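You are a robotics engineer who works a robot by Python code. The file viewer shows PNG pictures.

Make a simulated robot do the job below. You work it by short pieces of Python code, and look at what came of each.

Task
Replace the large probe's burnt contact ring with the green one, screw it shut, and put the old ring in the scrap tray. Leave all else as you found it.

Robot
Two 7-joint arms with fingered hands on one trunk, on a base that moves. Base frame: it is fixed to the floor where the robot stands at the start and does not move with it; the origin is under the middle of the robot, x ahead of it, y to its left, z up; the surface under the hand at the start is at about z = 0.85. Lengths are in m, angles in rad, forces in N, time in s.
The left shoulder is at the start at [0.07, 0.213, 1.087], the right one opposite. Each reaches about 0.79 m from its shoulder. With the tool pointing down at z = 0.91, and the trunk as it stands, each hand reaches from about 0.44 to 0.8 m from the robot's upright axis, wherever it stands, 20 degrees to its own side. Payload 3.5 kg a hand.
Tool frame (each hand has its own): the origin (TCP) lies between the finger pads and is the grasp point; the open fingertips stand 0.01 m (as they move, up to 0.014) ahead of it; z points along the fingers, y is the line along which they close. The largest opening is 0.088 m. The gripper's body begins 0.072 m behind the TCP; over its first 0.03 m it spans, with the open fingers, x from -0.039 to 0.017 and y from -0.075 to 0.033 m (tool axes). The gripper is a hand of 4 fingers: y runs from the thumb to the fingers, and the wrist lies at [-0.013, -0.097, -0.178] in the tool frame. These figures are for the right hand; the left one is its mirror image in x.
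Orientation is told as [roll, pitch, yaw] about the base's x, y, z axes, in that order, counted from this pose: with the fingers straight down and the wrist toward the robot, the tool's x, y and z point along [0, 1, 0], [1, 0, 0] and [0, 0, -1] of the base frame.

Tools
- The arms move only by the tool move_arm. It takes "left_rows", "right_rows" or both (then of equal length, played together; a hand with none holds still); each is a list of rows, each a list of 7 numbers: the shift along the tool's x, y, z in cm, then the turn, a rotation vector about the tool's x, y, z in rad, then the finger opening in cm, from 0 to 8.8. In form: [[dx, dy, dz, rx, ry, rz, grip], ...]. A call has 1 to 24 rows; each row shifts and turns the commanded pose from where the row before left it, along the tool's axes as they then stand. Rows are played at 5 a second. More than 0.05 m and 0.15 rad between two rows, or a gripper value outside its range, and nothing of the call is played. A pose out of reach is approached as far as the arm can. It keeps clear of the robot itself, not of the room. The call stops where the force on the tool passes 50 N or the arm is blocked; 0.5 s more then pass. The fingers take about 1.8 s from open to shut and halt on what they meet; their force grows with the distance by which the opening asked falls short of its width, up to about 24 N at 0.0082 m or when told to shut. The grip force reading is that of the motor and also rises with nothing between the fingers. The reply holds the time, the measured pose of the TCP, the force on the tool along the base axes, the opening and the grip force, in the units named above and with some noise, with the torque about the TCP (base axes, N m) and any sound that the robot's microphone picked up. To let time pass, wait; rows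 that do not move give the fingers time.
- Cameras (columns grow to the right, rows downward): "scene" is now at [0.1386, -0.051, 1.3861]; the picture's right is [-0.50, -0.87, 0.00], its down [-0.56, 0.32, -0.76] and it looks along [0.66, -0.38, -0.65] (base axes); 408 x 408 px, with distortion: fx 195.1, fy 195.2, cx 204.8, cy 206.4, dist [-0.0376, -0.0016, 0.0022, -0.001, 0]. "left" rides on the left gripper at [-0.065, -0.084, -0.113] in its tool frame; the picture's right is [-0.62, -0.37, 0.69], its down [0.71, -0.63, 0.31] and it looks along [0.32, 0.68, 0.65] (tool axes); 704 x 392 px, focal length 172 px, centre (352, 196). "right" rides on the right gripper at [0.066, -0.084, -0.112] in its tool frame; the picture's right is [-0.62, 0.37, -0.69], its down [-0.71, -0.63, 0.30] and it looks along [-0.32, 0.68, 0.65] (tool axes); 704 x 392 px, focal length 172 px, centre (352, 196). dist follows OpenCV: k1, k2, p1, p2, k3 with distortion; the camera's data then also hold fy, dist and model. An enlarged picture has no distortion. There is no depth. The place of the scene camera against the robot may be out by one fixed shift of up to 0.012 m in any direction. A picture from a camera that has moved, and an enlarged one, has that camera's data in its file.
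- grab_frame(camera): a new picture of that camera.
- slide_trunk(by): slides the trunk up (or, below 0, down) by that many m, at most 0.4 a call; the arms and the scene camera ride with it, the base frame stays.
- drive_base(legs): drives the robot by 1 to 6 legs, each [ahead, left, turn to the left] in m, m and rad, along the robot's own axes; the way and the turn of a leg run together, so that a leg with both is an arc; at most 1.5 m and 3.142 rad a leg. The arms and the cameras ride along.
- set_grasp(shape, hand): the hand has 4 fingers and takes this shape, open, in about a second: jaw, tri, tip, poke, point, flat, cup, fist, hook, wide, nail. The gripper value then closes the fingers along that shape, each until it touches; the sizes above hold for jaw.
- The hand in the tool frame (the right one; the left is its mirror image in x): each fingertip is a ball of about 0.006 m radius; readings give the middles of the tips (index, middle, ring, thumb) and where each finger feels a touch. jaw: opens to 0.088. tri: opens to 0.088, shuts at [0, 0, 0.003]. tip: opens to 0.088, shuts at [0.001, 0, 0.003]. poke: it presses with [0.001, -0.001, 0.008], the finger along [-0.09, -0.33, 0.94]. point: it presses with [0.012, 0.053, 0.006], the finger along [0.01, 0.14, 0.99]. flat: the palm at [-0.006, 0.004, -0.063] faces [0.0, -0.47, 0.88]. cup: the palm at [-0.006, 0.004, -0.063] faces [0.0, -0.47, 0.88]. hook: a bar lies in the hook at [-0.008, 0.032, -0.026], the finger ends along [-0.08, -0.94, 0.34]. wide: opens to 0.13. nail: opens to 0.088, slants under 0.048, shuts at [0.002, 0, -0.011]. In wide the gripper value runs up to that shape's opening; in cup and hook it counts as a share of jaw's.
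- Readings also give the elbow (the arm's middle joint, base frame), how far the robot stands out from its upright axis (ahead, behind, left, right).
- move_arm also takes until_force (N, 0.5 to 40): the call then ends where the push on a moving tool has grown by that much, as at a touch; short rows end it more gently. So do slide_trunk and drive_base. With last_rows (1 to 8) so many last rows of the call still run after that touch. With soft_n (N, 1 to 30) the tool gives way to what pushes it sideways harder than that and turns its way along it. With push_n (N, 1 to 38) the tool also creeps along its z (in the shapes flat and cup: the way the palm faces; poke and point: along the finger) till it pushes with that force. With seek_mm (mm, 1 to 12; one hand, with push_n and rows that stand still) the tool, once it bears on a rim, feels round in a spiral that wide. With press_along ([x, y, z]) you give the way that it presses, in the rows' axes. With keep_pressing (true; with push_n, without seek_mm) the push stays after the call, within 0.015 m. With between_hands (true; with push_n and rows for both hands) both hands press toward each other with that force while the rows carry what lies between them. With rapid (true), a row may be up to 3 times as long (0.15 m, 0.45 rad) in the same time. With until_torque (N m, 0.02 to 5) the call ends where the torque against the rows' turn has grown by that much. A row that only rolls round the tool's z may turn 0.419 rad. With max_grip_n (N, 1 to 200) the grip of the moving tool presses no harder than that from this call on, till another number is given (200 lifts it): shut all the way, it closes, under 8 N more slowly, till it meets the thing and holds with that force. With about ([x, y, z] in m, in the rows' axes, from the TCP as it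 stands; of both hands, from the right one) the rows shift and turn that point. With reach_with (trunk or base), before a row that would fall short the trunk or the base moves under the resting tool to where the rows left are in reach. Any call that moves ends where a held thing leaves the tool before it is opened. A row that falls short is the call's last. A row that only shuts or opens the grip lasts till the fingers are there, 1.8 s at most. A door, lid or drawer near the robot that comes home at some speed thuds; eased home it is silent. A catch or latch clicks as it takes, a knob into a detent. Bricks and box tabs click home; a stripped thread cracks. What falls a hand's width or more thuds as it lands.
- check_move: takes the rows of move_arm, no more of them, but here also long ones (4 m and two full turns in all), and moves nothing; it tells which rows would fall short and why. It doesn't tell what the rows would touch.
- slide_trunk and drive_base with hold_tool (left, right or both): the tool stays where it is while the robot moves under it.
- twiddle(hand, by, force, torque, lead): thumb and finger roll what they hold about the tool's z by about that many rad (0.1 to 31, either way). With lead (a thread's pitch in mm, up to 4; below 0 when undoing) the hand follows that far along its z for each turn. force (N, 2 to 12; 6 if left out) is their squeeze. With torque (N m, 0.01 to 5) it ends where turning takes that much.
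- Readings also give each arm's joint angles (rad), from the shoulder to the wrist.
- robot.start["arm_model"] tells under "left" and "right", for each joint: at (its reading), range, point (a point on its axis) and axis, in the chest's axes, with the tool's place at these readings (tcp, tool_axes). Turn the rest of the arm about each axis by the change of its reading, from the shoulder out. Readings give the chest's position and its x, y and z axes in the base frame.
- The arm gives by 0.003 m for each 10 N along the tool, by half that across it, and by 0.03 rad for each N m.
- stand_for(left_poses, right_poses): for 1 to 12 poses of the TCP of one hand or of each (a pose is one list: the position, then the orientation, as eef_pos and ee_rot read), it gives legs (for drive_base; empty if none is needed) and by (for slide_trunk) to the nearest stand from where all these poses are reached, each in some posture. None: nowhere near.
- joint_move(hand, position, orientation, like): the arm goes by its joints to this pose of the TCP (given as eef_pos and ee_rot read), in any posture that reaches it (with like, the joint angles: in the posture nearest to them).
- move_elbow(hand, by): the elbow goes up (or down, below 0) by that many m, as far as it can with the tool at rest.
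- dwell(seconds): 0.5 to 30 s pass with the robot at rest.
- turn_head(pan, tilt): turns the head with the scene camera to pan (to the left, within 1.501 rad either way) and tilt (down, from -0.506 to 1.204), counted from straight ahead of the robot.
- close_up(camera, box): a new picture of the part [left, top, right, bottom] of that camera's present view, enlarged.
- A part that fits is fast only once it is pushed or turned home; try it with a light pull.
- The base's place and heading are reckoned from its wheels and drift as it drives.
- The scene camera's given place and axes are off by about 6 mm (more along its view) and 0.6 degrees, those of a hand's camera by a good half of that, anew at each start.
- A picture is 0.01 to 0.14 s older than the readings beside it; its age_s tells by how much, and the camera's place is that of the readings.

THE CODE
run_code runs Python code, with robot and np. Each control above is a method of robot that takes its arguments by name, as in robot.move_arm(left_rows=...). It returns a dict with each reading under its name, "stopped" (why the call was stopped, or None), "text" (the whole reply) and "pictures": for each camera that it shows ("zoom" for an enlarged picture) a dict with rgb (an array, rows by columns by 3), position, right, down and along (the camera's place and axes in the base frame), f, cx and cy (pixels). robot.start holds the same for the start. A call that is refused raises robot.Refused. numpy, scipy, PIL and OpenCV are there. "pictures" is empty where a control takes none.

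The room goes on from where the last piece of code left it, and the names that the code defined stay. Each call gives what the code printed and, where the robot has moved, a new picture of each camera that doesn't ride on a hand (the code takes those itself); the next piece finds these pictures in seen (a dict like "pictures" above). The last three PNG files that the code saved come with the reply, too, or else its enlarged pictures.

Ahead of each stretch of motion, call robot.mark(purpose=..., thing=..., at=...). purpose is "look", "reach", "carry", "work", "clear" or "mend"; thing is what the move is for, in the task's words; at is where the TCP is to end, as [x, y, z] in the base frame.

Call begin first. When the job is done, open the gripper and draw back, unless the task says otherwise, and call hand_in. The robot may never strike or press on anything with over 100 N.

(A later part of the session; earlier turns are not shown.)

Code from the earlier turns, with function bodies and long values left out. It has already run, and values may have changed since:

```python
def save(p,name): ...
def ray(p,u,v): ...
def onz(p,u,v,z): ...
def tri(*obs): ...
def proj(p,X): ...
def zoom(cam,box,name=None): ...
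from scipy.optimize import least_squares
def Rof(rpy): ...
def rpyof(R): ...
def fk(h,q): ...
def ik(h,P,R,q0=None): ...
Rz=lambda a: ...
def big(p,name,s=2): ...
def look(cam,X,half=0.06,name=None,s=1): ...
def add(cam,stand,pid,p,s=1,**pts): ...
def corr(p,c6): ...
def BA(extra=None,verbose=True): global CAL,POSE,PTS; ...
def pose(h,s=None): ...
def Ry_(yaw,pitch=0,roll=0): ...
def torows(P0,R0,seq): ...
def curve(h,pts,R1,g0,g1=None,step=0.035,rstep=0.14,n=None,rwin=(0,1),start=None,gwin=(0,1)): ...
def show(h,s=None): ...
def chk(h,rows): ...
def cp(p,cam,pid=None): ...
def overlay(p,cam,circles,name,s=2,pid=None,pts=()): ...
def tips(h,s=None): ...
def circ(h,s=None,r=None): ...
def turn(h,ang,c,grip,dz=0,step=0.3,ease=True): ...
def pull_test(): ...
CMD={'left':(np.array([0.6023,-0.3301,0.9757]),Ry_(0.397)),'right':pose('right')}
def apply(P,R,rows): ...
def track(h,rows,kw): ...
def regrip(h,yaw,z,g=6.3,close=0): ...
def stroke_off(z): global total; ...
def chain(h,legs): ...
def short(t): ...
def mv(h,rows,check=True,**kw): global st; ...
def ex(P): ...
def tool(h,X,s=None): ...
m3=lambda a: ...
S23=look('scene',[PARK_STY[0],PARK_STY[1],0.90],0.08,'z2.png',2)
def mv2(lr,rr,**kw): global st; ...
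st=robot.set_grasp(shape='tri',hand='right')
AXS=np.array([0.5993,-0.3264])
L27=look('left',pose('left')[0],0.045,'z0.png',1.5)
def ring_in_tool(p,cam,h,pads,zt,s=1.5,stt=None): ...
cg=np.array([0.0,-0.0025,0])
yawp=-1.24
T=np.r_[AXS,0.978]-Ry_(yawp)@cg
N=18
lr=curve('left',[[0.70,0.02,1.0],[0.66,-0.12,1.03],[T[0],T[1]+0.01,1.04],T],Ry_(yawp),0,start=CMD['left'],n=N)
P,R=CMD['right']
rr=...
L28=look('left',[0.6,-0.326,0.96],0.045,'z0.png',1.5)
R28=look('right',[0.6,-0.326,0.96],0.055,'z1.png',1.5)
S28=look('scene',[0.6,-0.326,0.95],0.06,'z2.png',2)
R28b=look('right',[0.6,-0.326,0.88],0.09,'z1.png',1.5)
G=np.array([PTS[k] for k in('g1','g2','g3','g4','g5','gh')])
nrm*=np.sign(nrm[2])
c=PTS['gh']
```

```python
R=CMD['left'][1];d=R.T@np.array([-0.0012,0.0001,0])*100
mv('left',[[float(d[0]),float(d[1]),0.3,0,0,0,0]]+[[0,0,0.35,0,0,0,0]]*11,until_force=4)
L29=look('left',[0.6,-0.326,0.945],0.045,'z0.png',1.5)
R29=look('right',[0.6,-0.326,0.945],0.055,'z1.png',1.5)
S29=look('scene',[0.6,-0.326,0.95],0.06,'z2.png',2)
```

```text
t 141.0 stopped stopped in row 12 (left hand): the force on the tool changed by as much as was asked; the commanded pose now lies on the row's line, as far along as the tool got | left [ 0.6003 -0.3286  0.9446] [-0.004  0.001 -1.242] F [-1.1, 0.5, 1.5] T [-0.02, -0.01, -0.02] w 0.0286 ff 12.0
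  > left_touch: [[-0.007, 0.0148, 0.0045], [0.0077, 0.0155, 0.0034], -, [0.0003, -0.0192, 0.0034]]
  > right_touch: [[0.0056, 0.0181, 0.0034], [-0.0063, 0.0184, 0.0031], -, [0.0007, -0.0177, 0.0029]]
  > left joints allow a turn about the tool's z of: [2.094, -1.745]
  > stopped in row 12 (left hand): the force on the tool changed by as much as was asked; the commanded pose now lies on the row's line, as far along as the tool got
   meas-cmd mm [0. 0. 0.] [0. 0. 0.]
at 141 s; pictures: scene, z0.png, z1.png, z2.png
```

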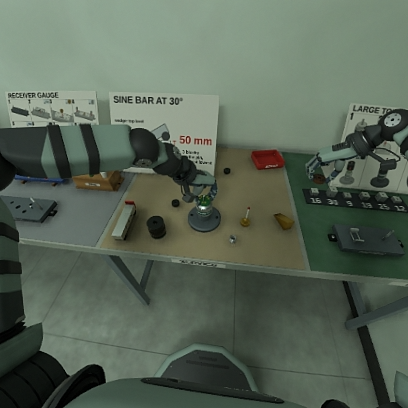

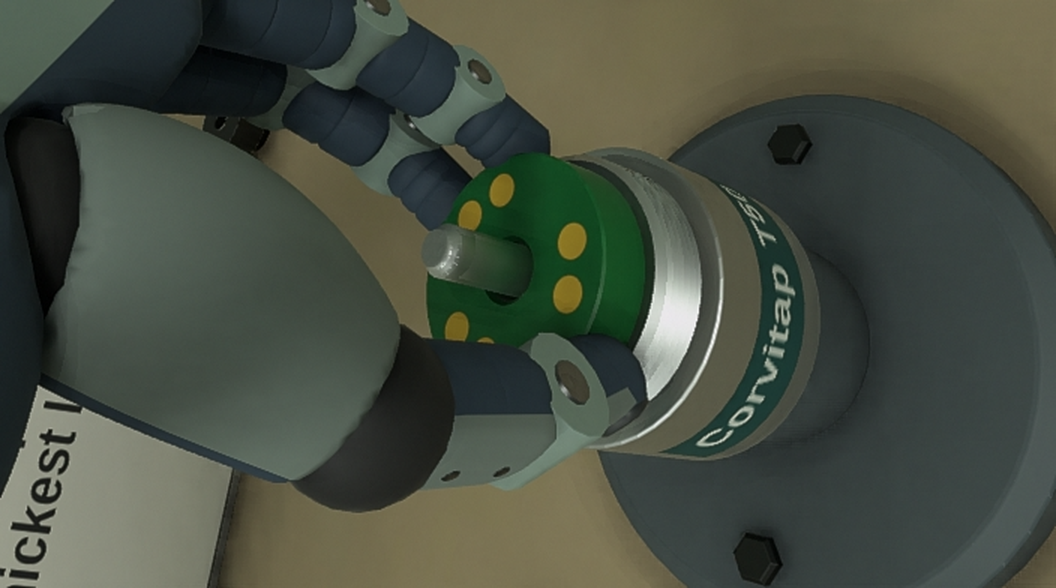

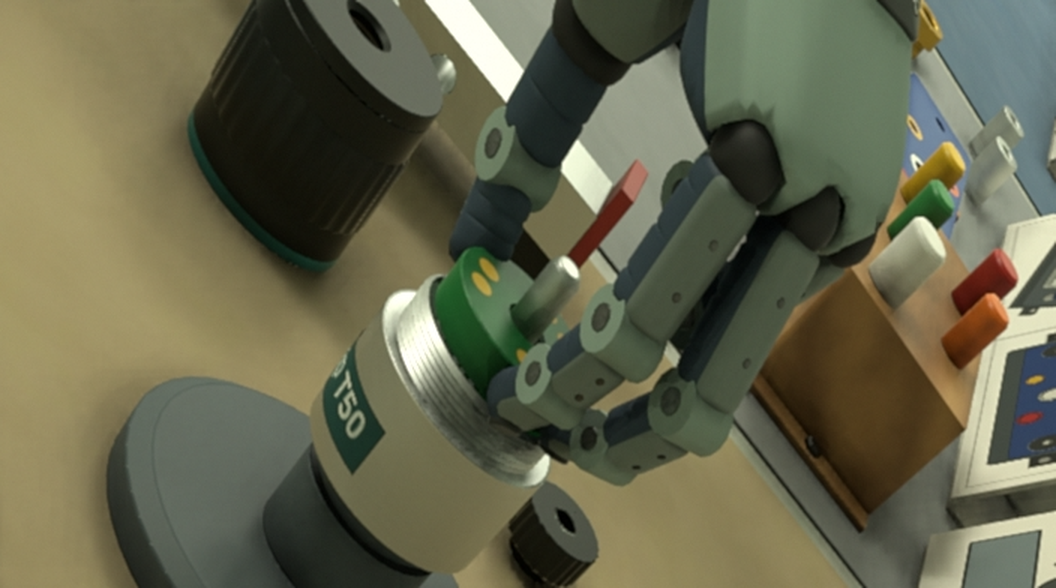

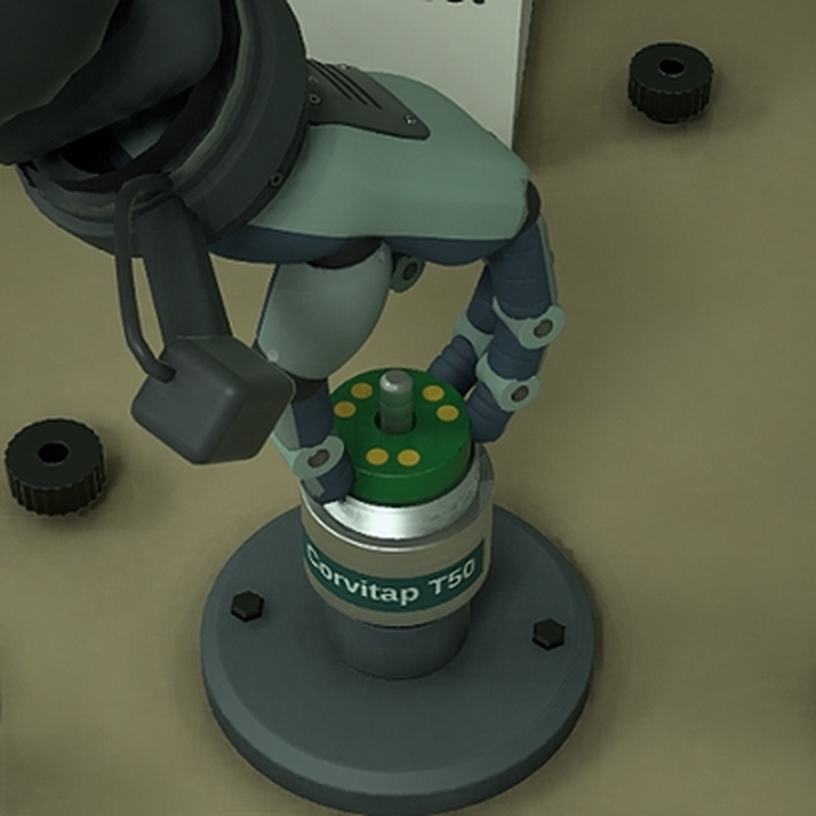

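```python
robot.mark(purpose='clear',thing='green contact ring',at=[0.6,-0.3286,0.98])
mv('left',[[0,0,0,0,0,0,5.2],[0,0,-1.0,0,0,0,5.2],[0,0,-2.2,0,0,0,5.2]])
ST=np.array([0.5425,-0.4485])
robot.mark(purpose='reach',thing='stylus hub',at=[ST[0],ST[1],0.8685])
P,R=CMD['left']
rows=chain('left',[dict(pts=[[P[0],P[1]-0.005,1.005],[ST[0],ST[1],1.01],[ST[0],ST[1],0.945]],R1=Ry_(-1.3),g0=5.2,g1=3.4,step=0.035),
   dict(pts=[[ST[0],ST[1],0.879]],R1=Ry_(-1.3),g0=3.4,g1=2.8,step=0.022)])
mv('left',rows)
L30=look('left',[ST[0],ST[1],0.875],0.04,'z0.png',1.5)
R30=look('right',[ST[0],ST[1],0.885],0.055,'z1.png',1.5)
S30=look('scene',[0.6,-0.326,0.95],0.06,'z2.png',2)
```

```text
t 143.1 stopped None | left [ 0.6015 -0.329   0.9759] [-0.002  0.001 -1.242] F [0.1, -0.4, 0.4] T [-0.02, -0.02, 0.04] w 0.0533 ff 0.0
  > right_touch: [[0.0064, 0.0176, 0.0028], [-0.006, 0.0177, 0.0029], -, [0.0004, -0.0184, 0.0023]]
  > left joints allow a turn about the tool's z of: [1.92, -1.745]
   meas-cmd mm [ 1.0685 -0.411  -0.6997] [ 0.0006 -0.0019 -0.    ]
t 145.4 stopped None | left [ 0.542  -0.4515  0.8773] [ 0.004  0.002 -1.298] F [-0.1, 0.6, 0.5] T [0.01, -0.01, 0.0] w 0.0291 ff 0.1
  > right_touch: [[0.006, 0.0175, 0.0028], [-0.0056, 0.018, 0.0029], -, [0.0007, -0.0181, 0.002]]
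  > left joints allow a turn about the tool's z of: [1.396, -1.222]
   meas-cmd mm [-0.5 -3.  -1.7] [ 0.003  -0.0033  0.002 ]
at 145 s; pictures: scene, z0.png, z1.png, z2.png
```

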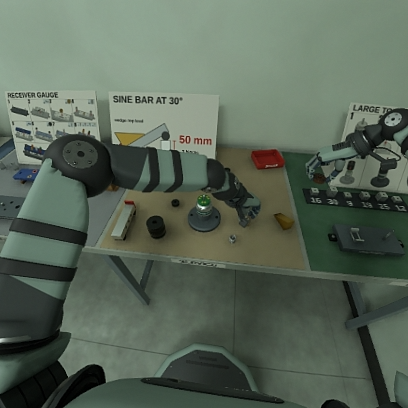

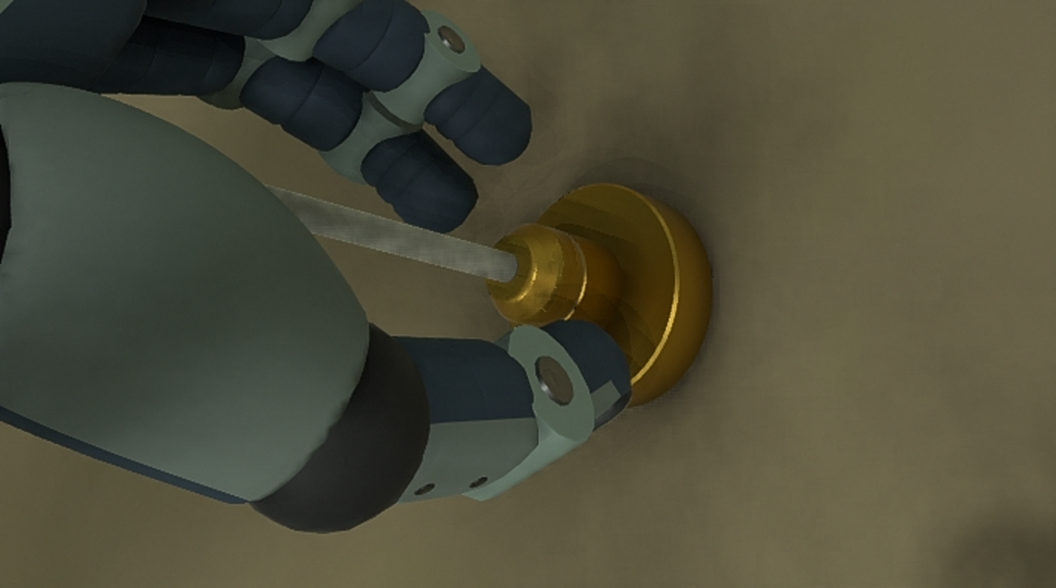

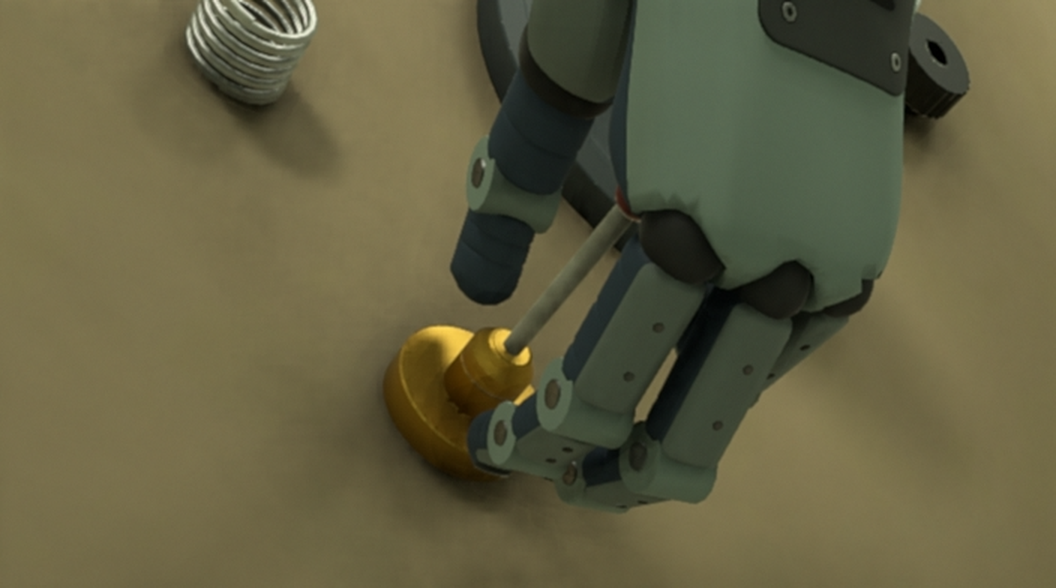

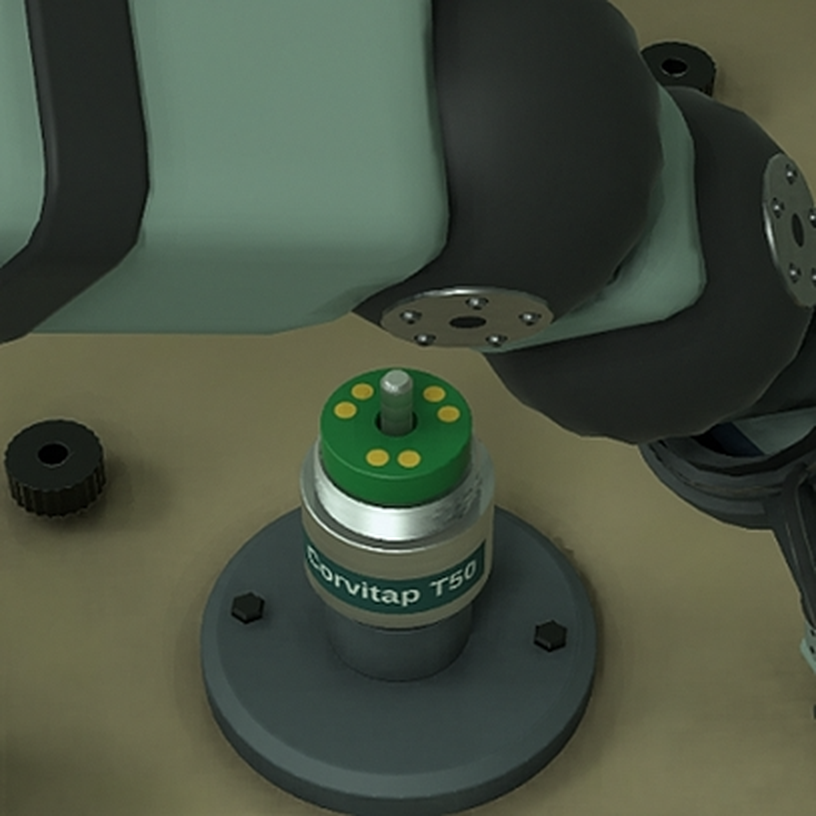

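```python
ql=cp(L30,'left');qr=cp(R30,'right','r28')
X,e=tri((ql,511/1.5,266/1.5),(qr,512/1.5,348/1.5));print(X,e,tool('left',X))
X2=onz(ql,511/1.5,266/1.5,0.8742);print(X2,tool('left',X2))
t=tool('left',(X+X2)/2)
dx,dy=t[0]*100+0.03,t[1]*100+0.05
dz=(st['left_eef_pos'][2]-0.8692)*100
print(dx,dy,dz)
if abs(dx)<0.5 and abs(dy)<0.5:
    mv('left',[[dx*0.6,dy*0.6,dz/3,0,0,0,2.6],[dx*0.4,dy*0.4,dz/3,0,0,0,2.4],[0,0,dz/3,0,0,0,2.4]],until_force=2.5)
    print(tool('left',(X+X2)/2))
```

```text
[ 0.5418 -0.449   0.8734] [0.0006, 0.0006] [ 0.0004 -0.0025  0.0039]
[ 0.5403 -0.4484  0.8742] [-0.0008 -0.0035  0.0031]
0.013892996197489436 -0.24661573844347273 0.8099999999999996
t 146.5 stopped None | left [ 0.5421 -0.4481  0.8685] [ 0.004  0.003 -1.298] F [0.6, 0.1, -1.1] T [0.0, 0.01, 0.03] w 0.0248 ff 0.1
  > right_touch: [[0.0059, 0.0183, 0.0038], [-0.0058, 0.0177, 0.0031], -, [0.0002, -0.0183, 0.0022]]
  > left joints allow a turn about the tool's z of: [1.396, -1.222]
   meas-cmd mm [ 0.1258 -2.0134 -2.4   ] [ 0.004 -0.003  0.002]
[-0.0011  0.0003 -0.0053]
at 146 s; pictures: scene
```

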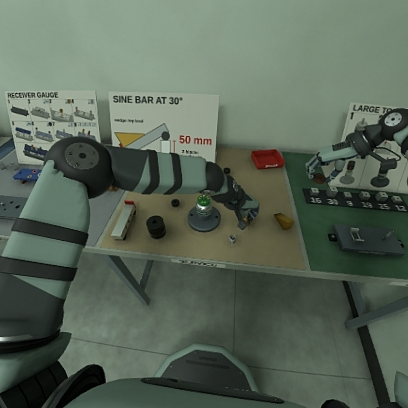

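```python
mv('left',[[0,0,0,0,0,0,0]]*3,max_grip_n=16)
ok=sum(t is not None for t in st.get('left_touch',[]))>=3
L31=look('left',[ST[0],ST[1],0.875],0.04,'z0.png',1.5)
if ok:
    x,C=circ('left',r=0.007);print(x,C)
    robot.mark(purpose='carry',thing='stylus hub',at=[AXS[0],AXS[1],0.9645])
    T=np.r_[AXS,0.991]-Ry_(-1.3)@np.array([-0.0005,-0.001,0])
    P,R=CMD['left']
    rows=chain('left',[dict(pts=[[P[0],P[1],0.93],[P[0],P[1],1.03],[T[0],T[1],1.04],T],R1=Ry_(-1.3),g0=0,step=0.03)])
    mv('left',rows)
    L32=look('left',[0.6,-0.326,0.975],0.045,'z0.png',1.5)
    R32=look('right',[0.6,-0.326,0.985],0.055,'z1.png',1.5)
    S32=look('scene',[0.6,-0.326,0.98],0.06,'z2.png',2);st32=st
```

```text
t 148.6 stopped None | left [ 0.5419 -0.4482  0.8689] [ 0.004  0.002 -1.298] F [-0.2, -1.4, 0.4] T [-0.01, -0.01, 0.03] w 0.0073 ff 10.8
  > left_mean force: [0.01, 0.0, 0.28]
  > left_touch: [[-0.0047, 0.0072, 0.0035], [0.0047, 0.0055, 0.0049], -, [-0.0012, -0.0056, 0.0032]]
  > right_mean force: [0.13, 0.05, -0.3]
  > right_touch: [[0.0061, 0.0175, 0.003], [-0.0061, 0.0182, 0.0028], -, [0.0, -0.0185, 0.0024]]
  > left joints allow a turn about the tool's z of: [1.396, -1.222]
   meas-cmd mm [-0.0742 -2.1134 -2.    ] [ 0.003  -0.0033  0.002 ]
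[-0.0009  0.0014  0.007 ] [ 0.5414 -0.4497  0.865 ]
t 150.9 stopped None | left [ 0.5994 -0.3273  0.9892] [ 0.004  0.002 -1.298] F [-0.3, -0.1, -0.1] T [0.02, 0.02, 0.02] w 0.0074 ff 11.0
  > left_touch: [[-0.0039, 0.0069, 0.0029], [0.0042, 0.0063, 0.0043], -, [-0.0008, -0.0061, 0.0024]]
  > right_touch: [[0.0068, 0.0171, 0.0036], [-0.0061, 0.0178, 0.0036], -, [-0.0003, -0.0186, 0.0023]]
  > left joints allow a turn about the tool's z of: [1.92, -1.745]
   meas-cmd mm [-0.6493 -0.0702 -1.8   ] [ 0.003  -0.0033  0.002 ]
at 151 s; pictures: scene, z0.png, z1.png, z2.png
```

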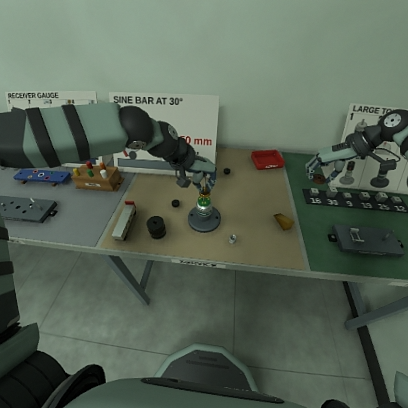

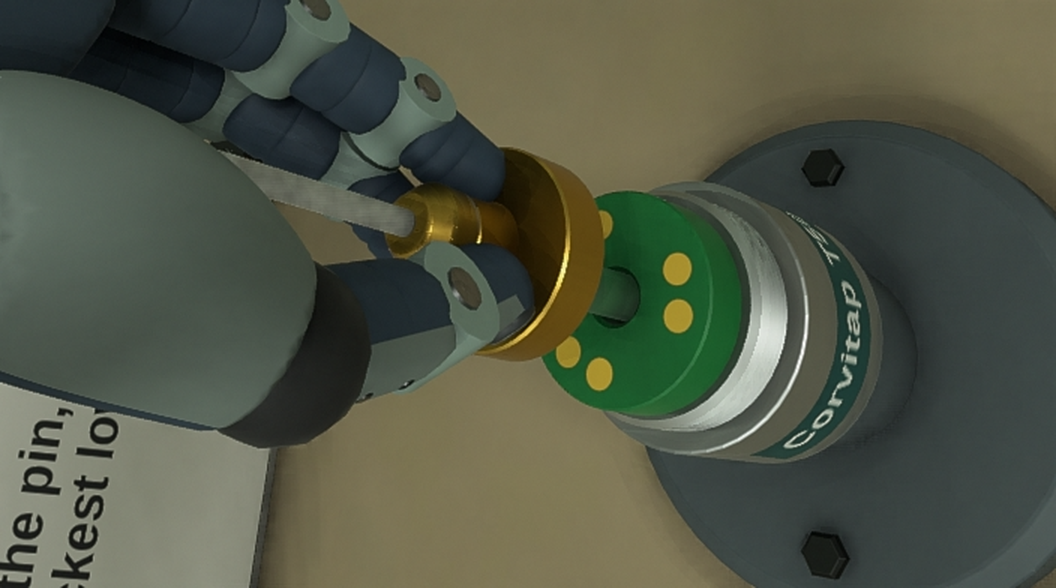

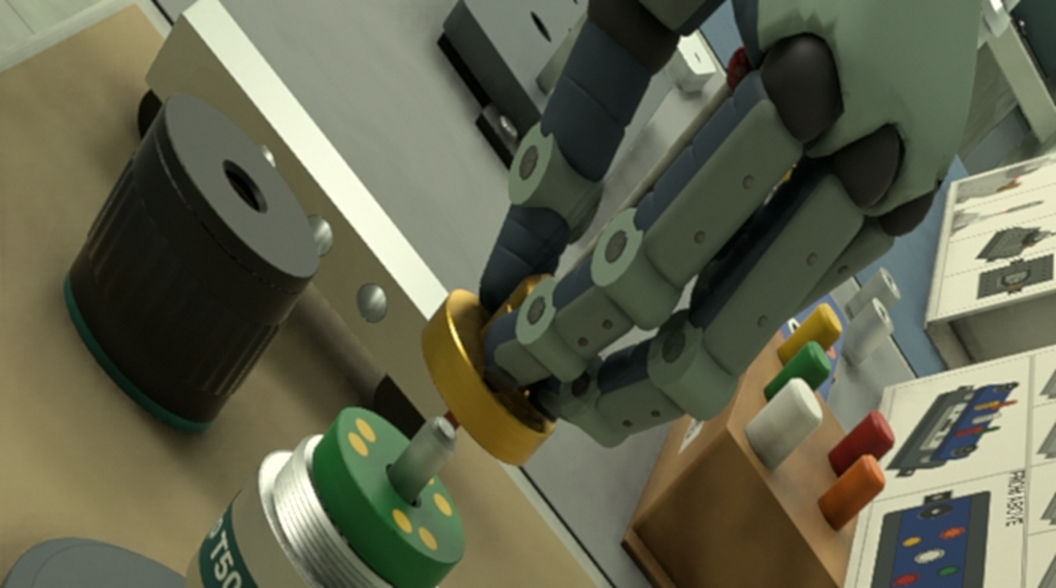

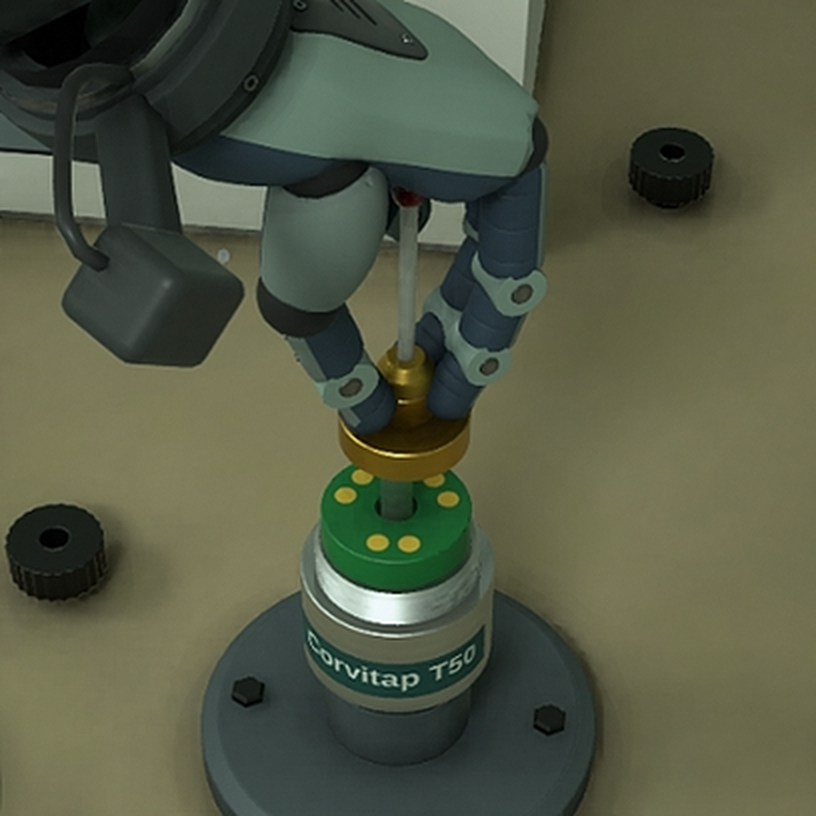

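```python
def fitdisc(obs,c0,r0,h0,free_tilt=True):
    # obs: (pic, scale, level(0 top,1 bottom), pts)
    def f(x):
        n=np.array([x[3],x[4],1.]);n/=np.linalg.norm(n);out=[]
        for q,s,lv,pts in obs:
            c=x[:3]-lv*x[6]*n
            for u,v in pts:
                o,d=ray(q,u/s,v/s);X=o+d*((c-o)@n)/(d@n);e=(X-c)/np.linalg.norm(X-c)
                t=np.cross(n,e);m=np.cross(t,d);m/=np.linalg.norm(m)
                out.append((np.linalg.norm(X-c)-x[5])*abs(e@m)/0.0003)
        return np.r_[out,(x[5]-r0)/0.0003,(x[6]-h0)/0.0005,x[3]/0.03,x[4]/0.03]
    s=least_squares(f,np.r_[c0,0,0,r0,h0],x_scale=0.001);print('fit',s.x,'rms',np.sqrt(np.mean(s.fun**2)));return s.x
def fixcam(p,cam,s,pts,pid=None):
    """small extra pose correction from known fixed points"""
    def f(x):
        o,R=corr(p,CAL[cam]+x);r=[]
        for n,(u,v) in pts.items():
            w=R.T@(PTS[n]-o);r+=[(p['cx']+p['f']*w[0]/w[2]-u/s)/1.0,(p['cy']+p['f']*w[1]/w[2]-v/s)/1.0]
        return np.r_[r,x[:3]/0.002,x[3:]/0.0005]
    x=least_squares(f,np.zeros(6),x_scale=0.001).x
    o,R=corr(p,CAL[cam]+x);q=dict(p);q.update(position=o,right=R[:,0],down=R[:,1],along=R[:,2]);return q
ql=fixcam(L32,'left',1.5,dict(boltL=(824,554),boltR=(823,166)))
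qs=fixcam(S32,'scene',2,dict(boltL=(247,690),boltR=(549,718),nut1=(54,538),nut2=(672,152)))
qr=fixcam(R32,'right',1.5,dict(post=(444,428)))
x=fitdisc([(ql,1.5,0,[(504,150),(545,178),(566,225),(563,275),(540,318),(490,351)]),(ql,1.5,1,[(590,200),(604,250),(595,300),(560,345)]),
 (qs,2,0,[(340,425),(370,450),(404,455),(440,449),(469,425)]),(qs,2,1,[(404,482),(360,470),(450,470)]),
 (qr,1.5,0,[(447,305),(465,360),(500,412),(545,432)]),(qr,1.5,1,[(423,340),(440,395),(475,443),(515,463)])],[0.599,-0.328,0.978],0.016,0.009)
print(tri((ql,408/1.5,222/1.5),(qs,406/2,357/2)))
n=np.r_[x[3:5],1];hb=x[:3]-x[6]*n;print('bottom',hb,hb[:2]-PTS['post'][:2])
```

```text
fit [ 0.5989 -0.3281  0.9782  0.0553 -0.0188  0.0157  0.0082] rms 1.298854525069671
(array([ 0.5986, -0.3287,  0.9957]), [0.0001, 0.0001])
bottom [ 0.5984 -0.3279  0.9699] [-0.0009 -0.0015]
at 151 s; pictures: none, as the robot has not moved
```

```python
R=CMD['left'][1];d=R.T@np.array([0.0006,0.0017,0])*100
mv('left',[[float(d[0]),float(d[1]),0.2,0,0,0,0]]+[[0,0,0.3,0,0,0,0]]*10,until_force=4)
L33=look('left',[0.6,-0.326,0.96],0.045,'z0.png',1.5)
R33=look('right',[0.6,-0.326,0.96],0.055,'z1.png',1.5)
S33=look('scene',[0.6,-0.326,0.98],0.06,'z2.png',2)
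```

```text
t 153.7 stopped stopped in row 11 (left hand): the force on the tool changed by as much as was asked; the commanded pose now lies on the row's line, as far along as the tool got | left [ 0.5998 -0.3261  0.9637] [ 0.004  0.003 -1.298] F [-0.9, 1.5, -0.1] T [0.0, 0.01, 0.02] w 0.0082 ff 15.5
  > left_touch: [[-0.004, 0.0047, 0.0021], [0.0064, 0.0052, 0.0043], -, [0.0, -0.006, 0.0018]]
  > right_touch: [[0.0061, 0.017, 0.0035], [-0.0055, 0.0184, 0.003], -, [0.0, -0.0175, 0.0012]]
  > left joints allow a turn about the tool's z of: [1.92, -1.92]
  > stopped in row 11 (left hand): the force on the tool changed by as much as was asked; the commanded pose now lies on the row's line, as far along as the tool got
   meas-cmd mm [0. 0. 0.] [0. 0. 0.]
at 154 s; pictures: scene, z0.png, z1.png, z2.png
```

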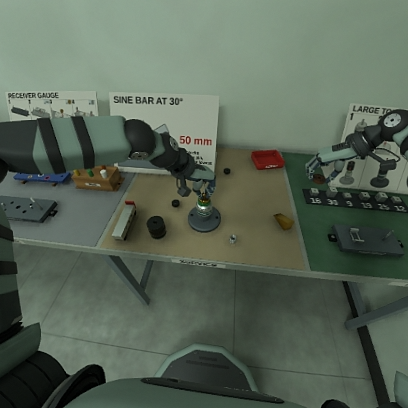

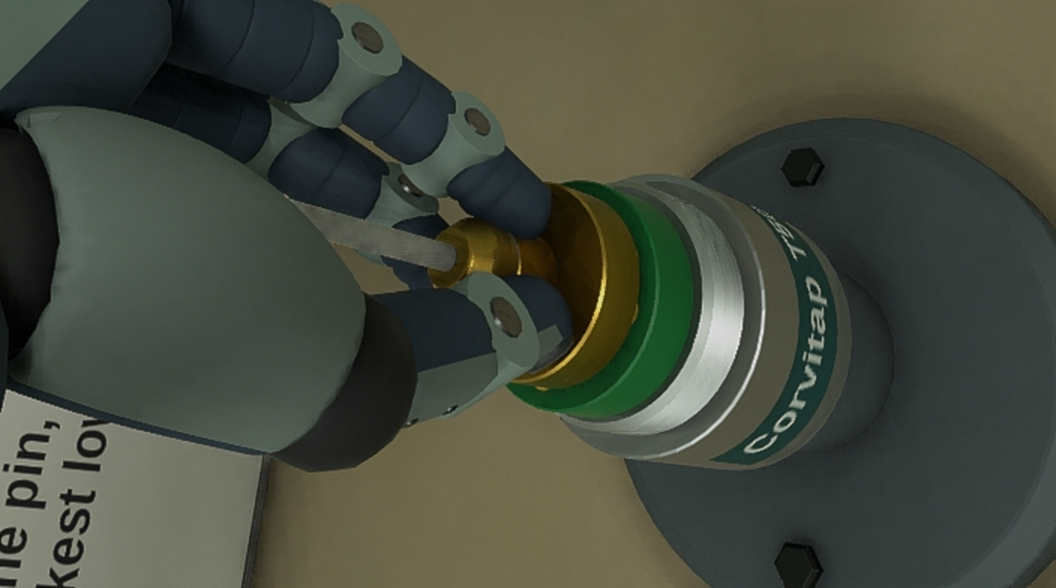

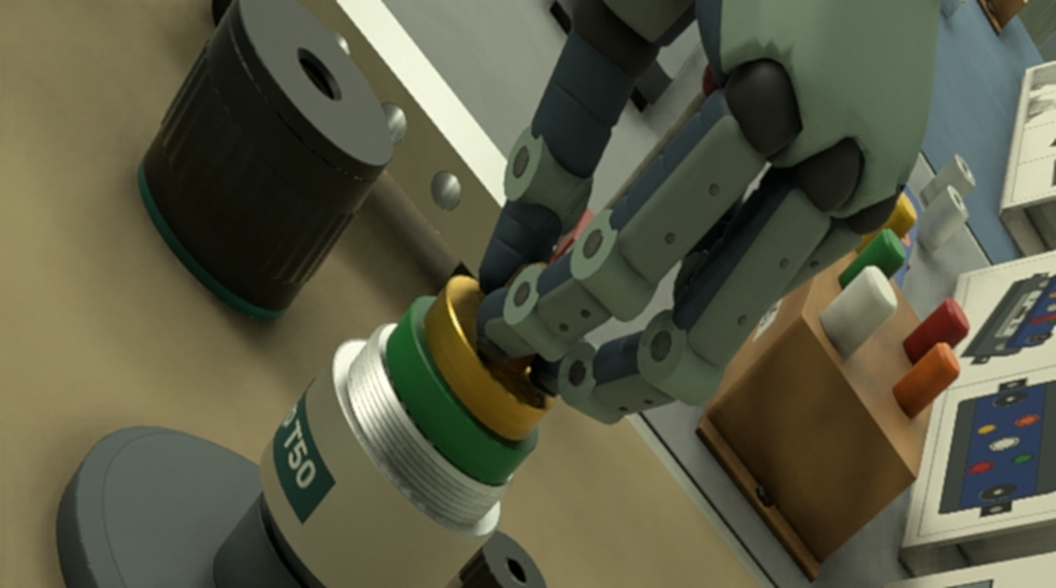

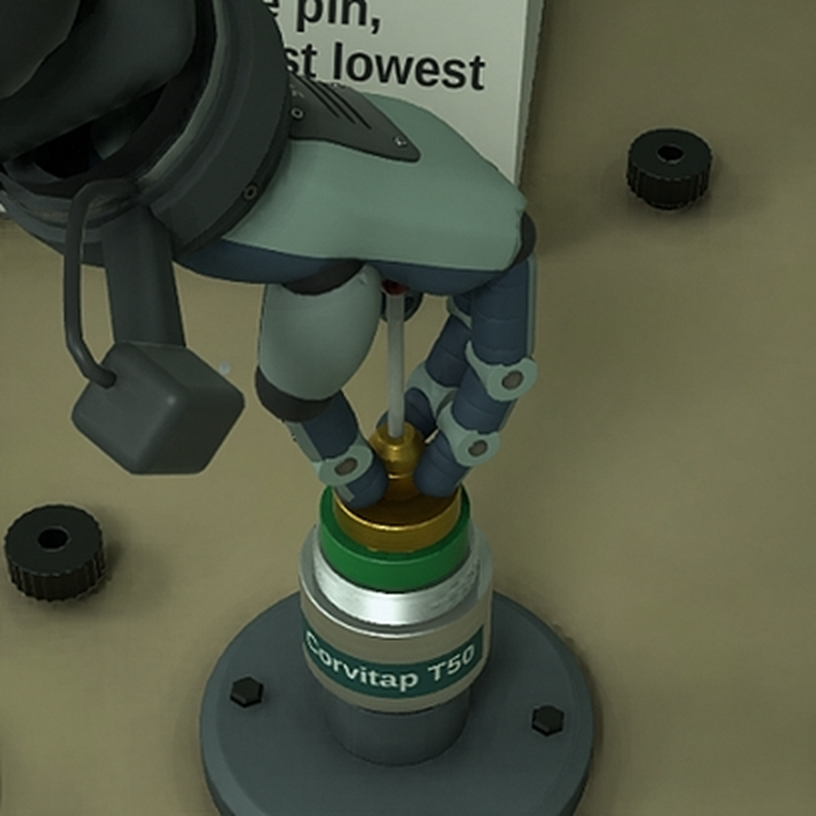

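```python
SPR,e=tri((cp(R28b,'right','r28'),143/1.5,269/1.5),(cp(S23,'scene','s23'),226.5/2,699/2));print(SPR,e)
robot.mark(purpose='clear',thing='stylus hub',at=[0.5998,-0.3261,1.04])
mv('left',[[0,0,0,0,0,0,3.0],[0,0,-1.2,0,0,0,3.4],[0,0,-3.2,0,0,0,3.8],[0,0,-3.4,0,0,0,3.8]])
S34=look('scene',[0.6,-0.326,0.98],0.06,'z2.png',2)
L34=look('left',[0.6,-0.326,0.98],0.06,'z0.png',1.5)
print(tri((fixcam(S34,'scene',2,{}),398/2,283/2),(cp(L34,'left'),390/1.5,238/1.5)))
```

```text
[ 0.4916 -0.3832  0.8681] [0.0001, 0.0001]
t 156.0 stopped None | left [ 0.5985 -0.3265  1.0425] [ 0.004  0.002 -1.298] F [-0.1, 0.7, -0.4] T [0.0, 0.02, 0.03] w 0.0372 ff 0.0
  > right_touch: [[0.0058, 0.0173, 0.0032], [-0.0058, 0.0185, 0.0023], -, [-0.0004, -0.0179, 0.0019]]
  > left joints allow a turn about the tool's z of: [1.745, -1.745]
   meas-cmd mm [-1.0626 -0.0906  0.801 ] [-0.001  -0.0003 -0.    ]
(array([ 0.599 , -0.3269,  1.0189]), [0.0001, 0.0001])
at 156 s; pictures: scene, z2.png, z0.png
```

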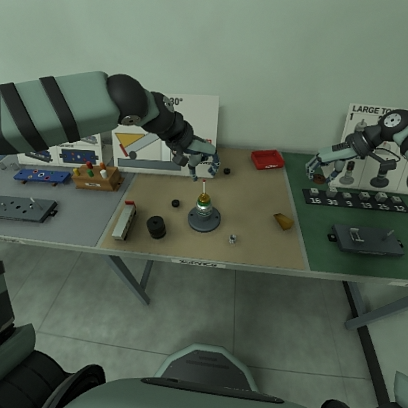

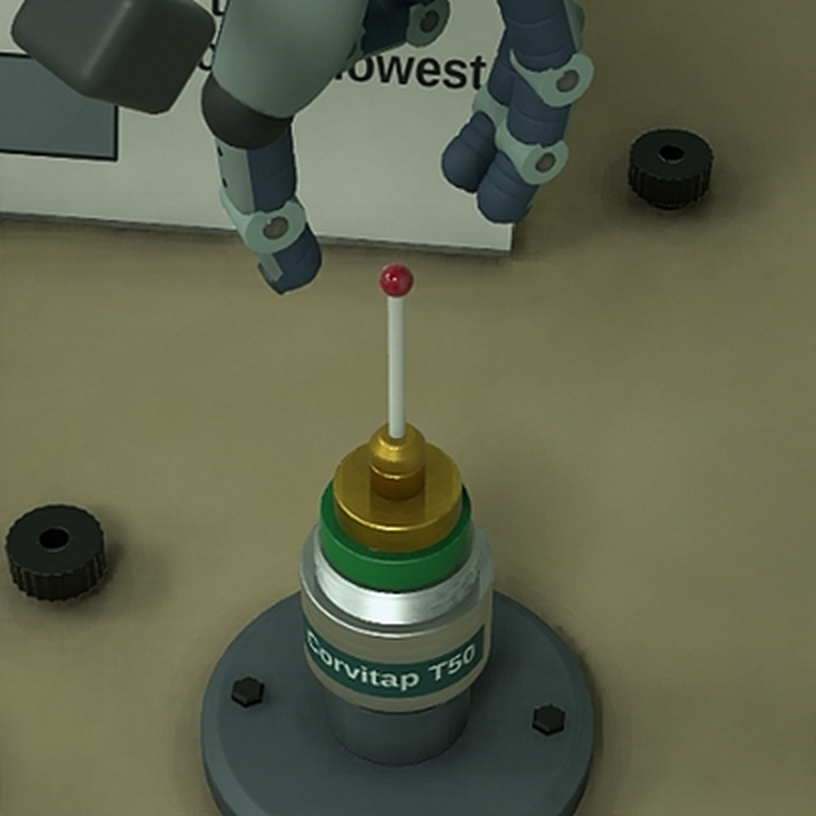

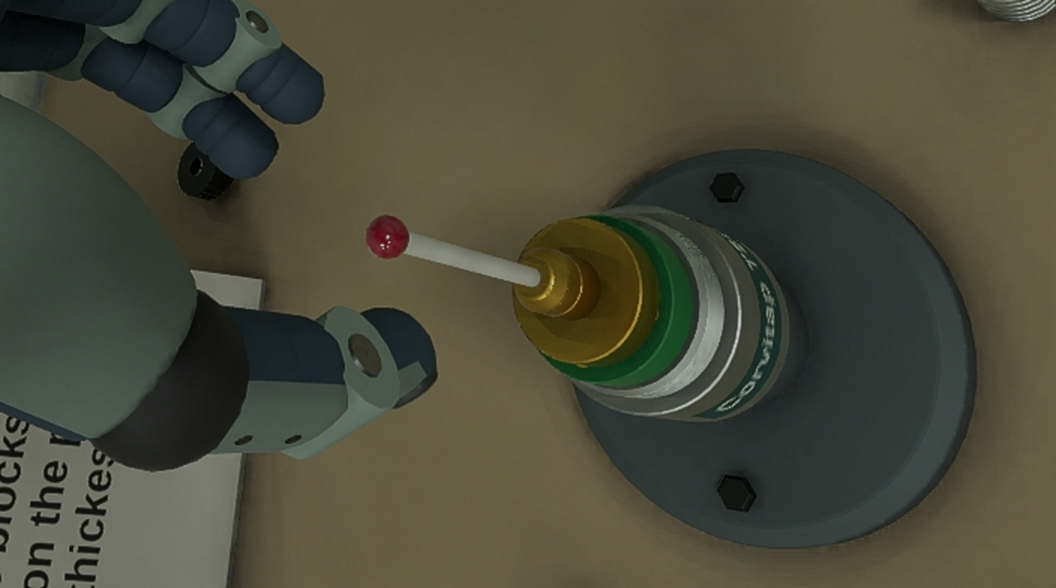

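```python
SP=np.array([0.4922,-0.3829])
robot.mark(purpose='reach',thing='spring',at=[SP[0],SP[1],0.865])
P,R=CMD['left']
rows=chain('left',[dict(pts=[[P[0]-0.02,P[1]-0.01,1.055],[SP[0],SP[1],1.05],[SP[0],SP[1],0.95],[SP[0],SP[1],0.874]],R1=Ry_(-1.3),g0=3.8,g1=3.6,step=0.033)])
mv('left',rows)
L35=look('left',[SP[0],SP[1],0.865],0.04,'z0.png',1.5)
S35=look('scene',[SP[0],SP[1],0.87],0.05,'z2.png',2)
print(tool('left',SPR))
```

```text
t 158.2 stopped None | left [ 0.4928 -0.3818  0.8732] [ 0.    -0.002 -1.3  ] F [0.7, 0.5, 0.3] T [0.02, 0.01, -0.02] w 0.0363 ff 0.1
  > right_touch: [[0.0058, 0.0166, 0.0023], [-0.0061, 0.0179, 0.0026], -, [0.0, -0.018, 0.0021]]
  > left joints allow a turn about the tool's z of: [2.443, -1.396]
   meas-cmd mm [ 0.6  1.1 -0.8] [-0.0019 -0.0005 -0.    ]
[-0.0015  0.001   0.0051]
at 158 s; pictures: scene, z0.png, z2.png
```

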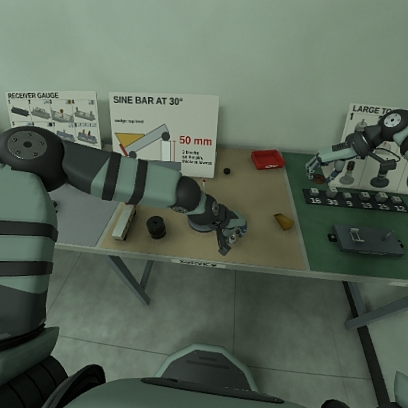

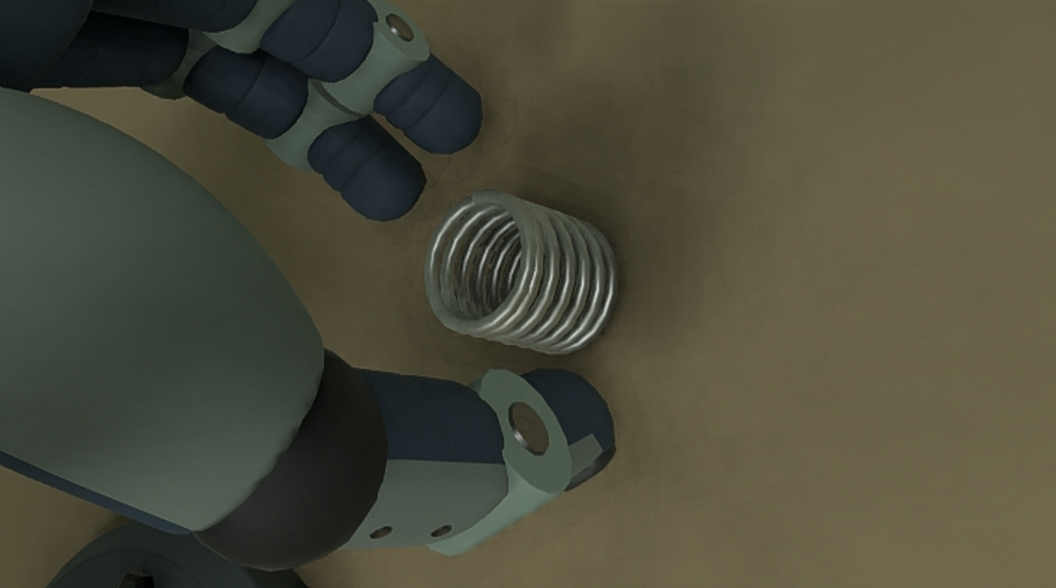

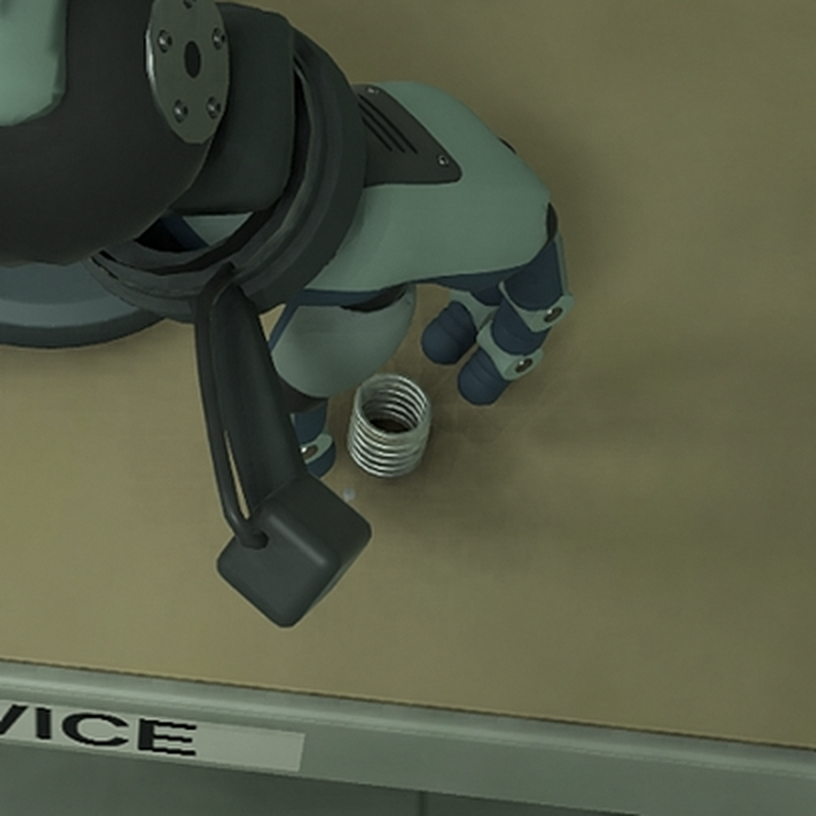

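```python
X,e=tri((cp(L35,'left'),479/1.5,264/1.5),(cp(S35,'scene'),392/2,404/2));t=tool('left',X);print(X,e,t)
dx,dy=t[0]*100+0.03,t[1]*100
assert abs(dx)<0.4 and abs(dy)<0.4
mv('left',[[dx,dy,0.45,0,0,0,3.2],[0,0,0.45,0,0,0,2.8],[0,0,0,0,0,0,0],[0,0,0,0,0,0,0]],max_grip_n=10)
ok=sum(t is not None for t in st.get('left_touch',[]))>=3
if ok:
    x,C=circ('left',r=0.0103);print(x,C)
    robot.mark(purpose='carry',thing='spring',at=[AXS[0],AXS[1],0.968])
    T=np.r_[AXS,1.047]-Ry_(-1.3)@np.array([x[0],x[1],0])
    P,R=CMD['left']
    rows=chain('left',[dict(pts=[[P[0],P[1],0.98],[P[0],P[1],1.085],[T[0],T[1],1.095],T],R1=Ry_(-1.3),g0=0,step=0.032)])
    mv('left',rows)
    L36=look('left',[0.6,-0.326,1.01],0.06,'z0.png',1.5)
    R36=look('right',[0.6,-0.326,1.01],0.06,'z1.png',1.5)
    S36=look('scene',[0.6,-0.326,1.0],0.06,'z2.png',2);st36=st
```

```text
[ 0.4931 -0.3837  0.8673] [0.0002, 0.0002] [-0.0002  0.0019  0.0059]
t 160.8 stopped None | left [ 0.4926 -0.3847  0.8647] [ 0.    -0.002 -1.3  ] F [-0.3, -0.1, -0.2] T [0.02, 0.02, -0.02] w 0.0125 ff 9.9
  > left_mean force: [-0.27, 0.08, -0.06]
  > left_touch: [[-0.0051, 0.0078, 0.0034], [0.0064, 0.0078, 0.0029], -, [-0.0017, -0.0093, 0.0022]]
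  > right_mean force: [-0.12, -0.02, -0.04]
  > right_touch: [[0.0063, 0.0173, 0.0026], [-0.0059, 0.018, 0.0031], -, [-0.0005, -0.0177, 0.0023]]
  > left joints allow a turn about the tool's z of: [2.443, -1.396]
   meas-cmd mm [-0.1689  0.027  -0.3   ] [-0.0019 -0.0005 -0.    ]
[ 0.0007 -0.      0.0098] [ 0.4933 -0.3845  0.8619]
t 163.5 stopped None | left [ 0.5984 -0.3246  1.047 ] [-0.002 -0.002 -1.3  ] F [0.1, 1.0, -0.2] T [0.01, -0.01, 0.01] w 0.0113 ff 10.6
  > left_touch: [[-0.0045, 0.0094, 0.0041], [0.0047, 0.0084, 0.0032], -, [-0.0013, -0.0102, 0.003]]
  > right_touch: [[0.0044, 0.0173, 0.003], [-0.0055, 0.0187, 0.0036], -, [0.0013, -0.019, 0.0013]]
  > left joints allow a turn about the tool's z of: [1.745, -1.745]
   meas-cmd mm [-0.1981  1.9997  0.    ] [-0.0025  0.0014 -0.    ]
at 163 s; pictures: scene, z0.png, z1.png, z2.png
```

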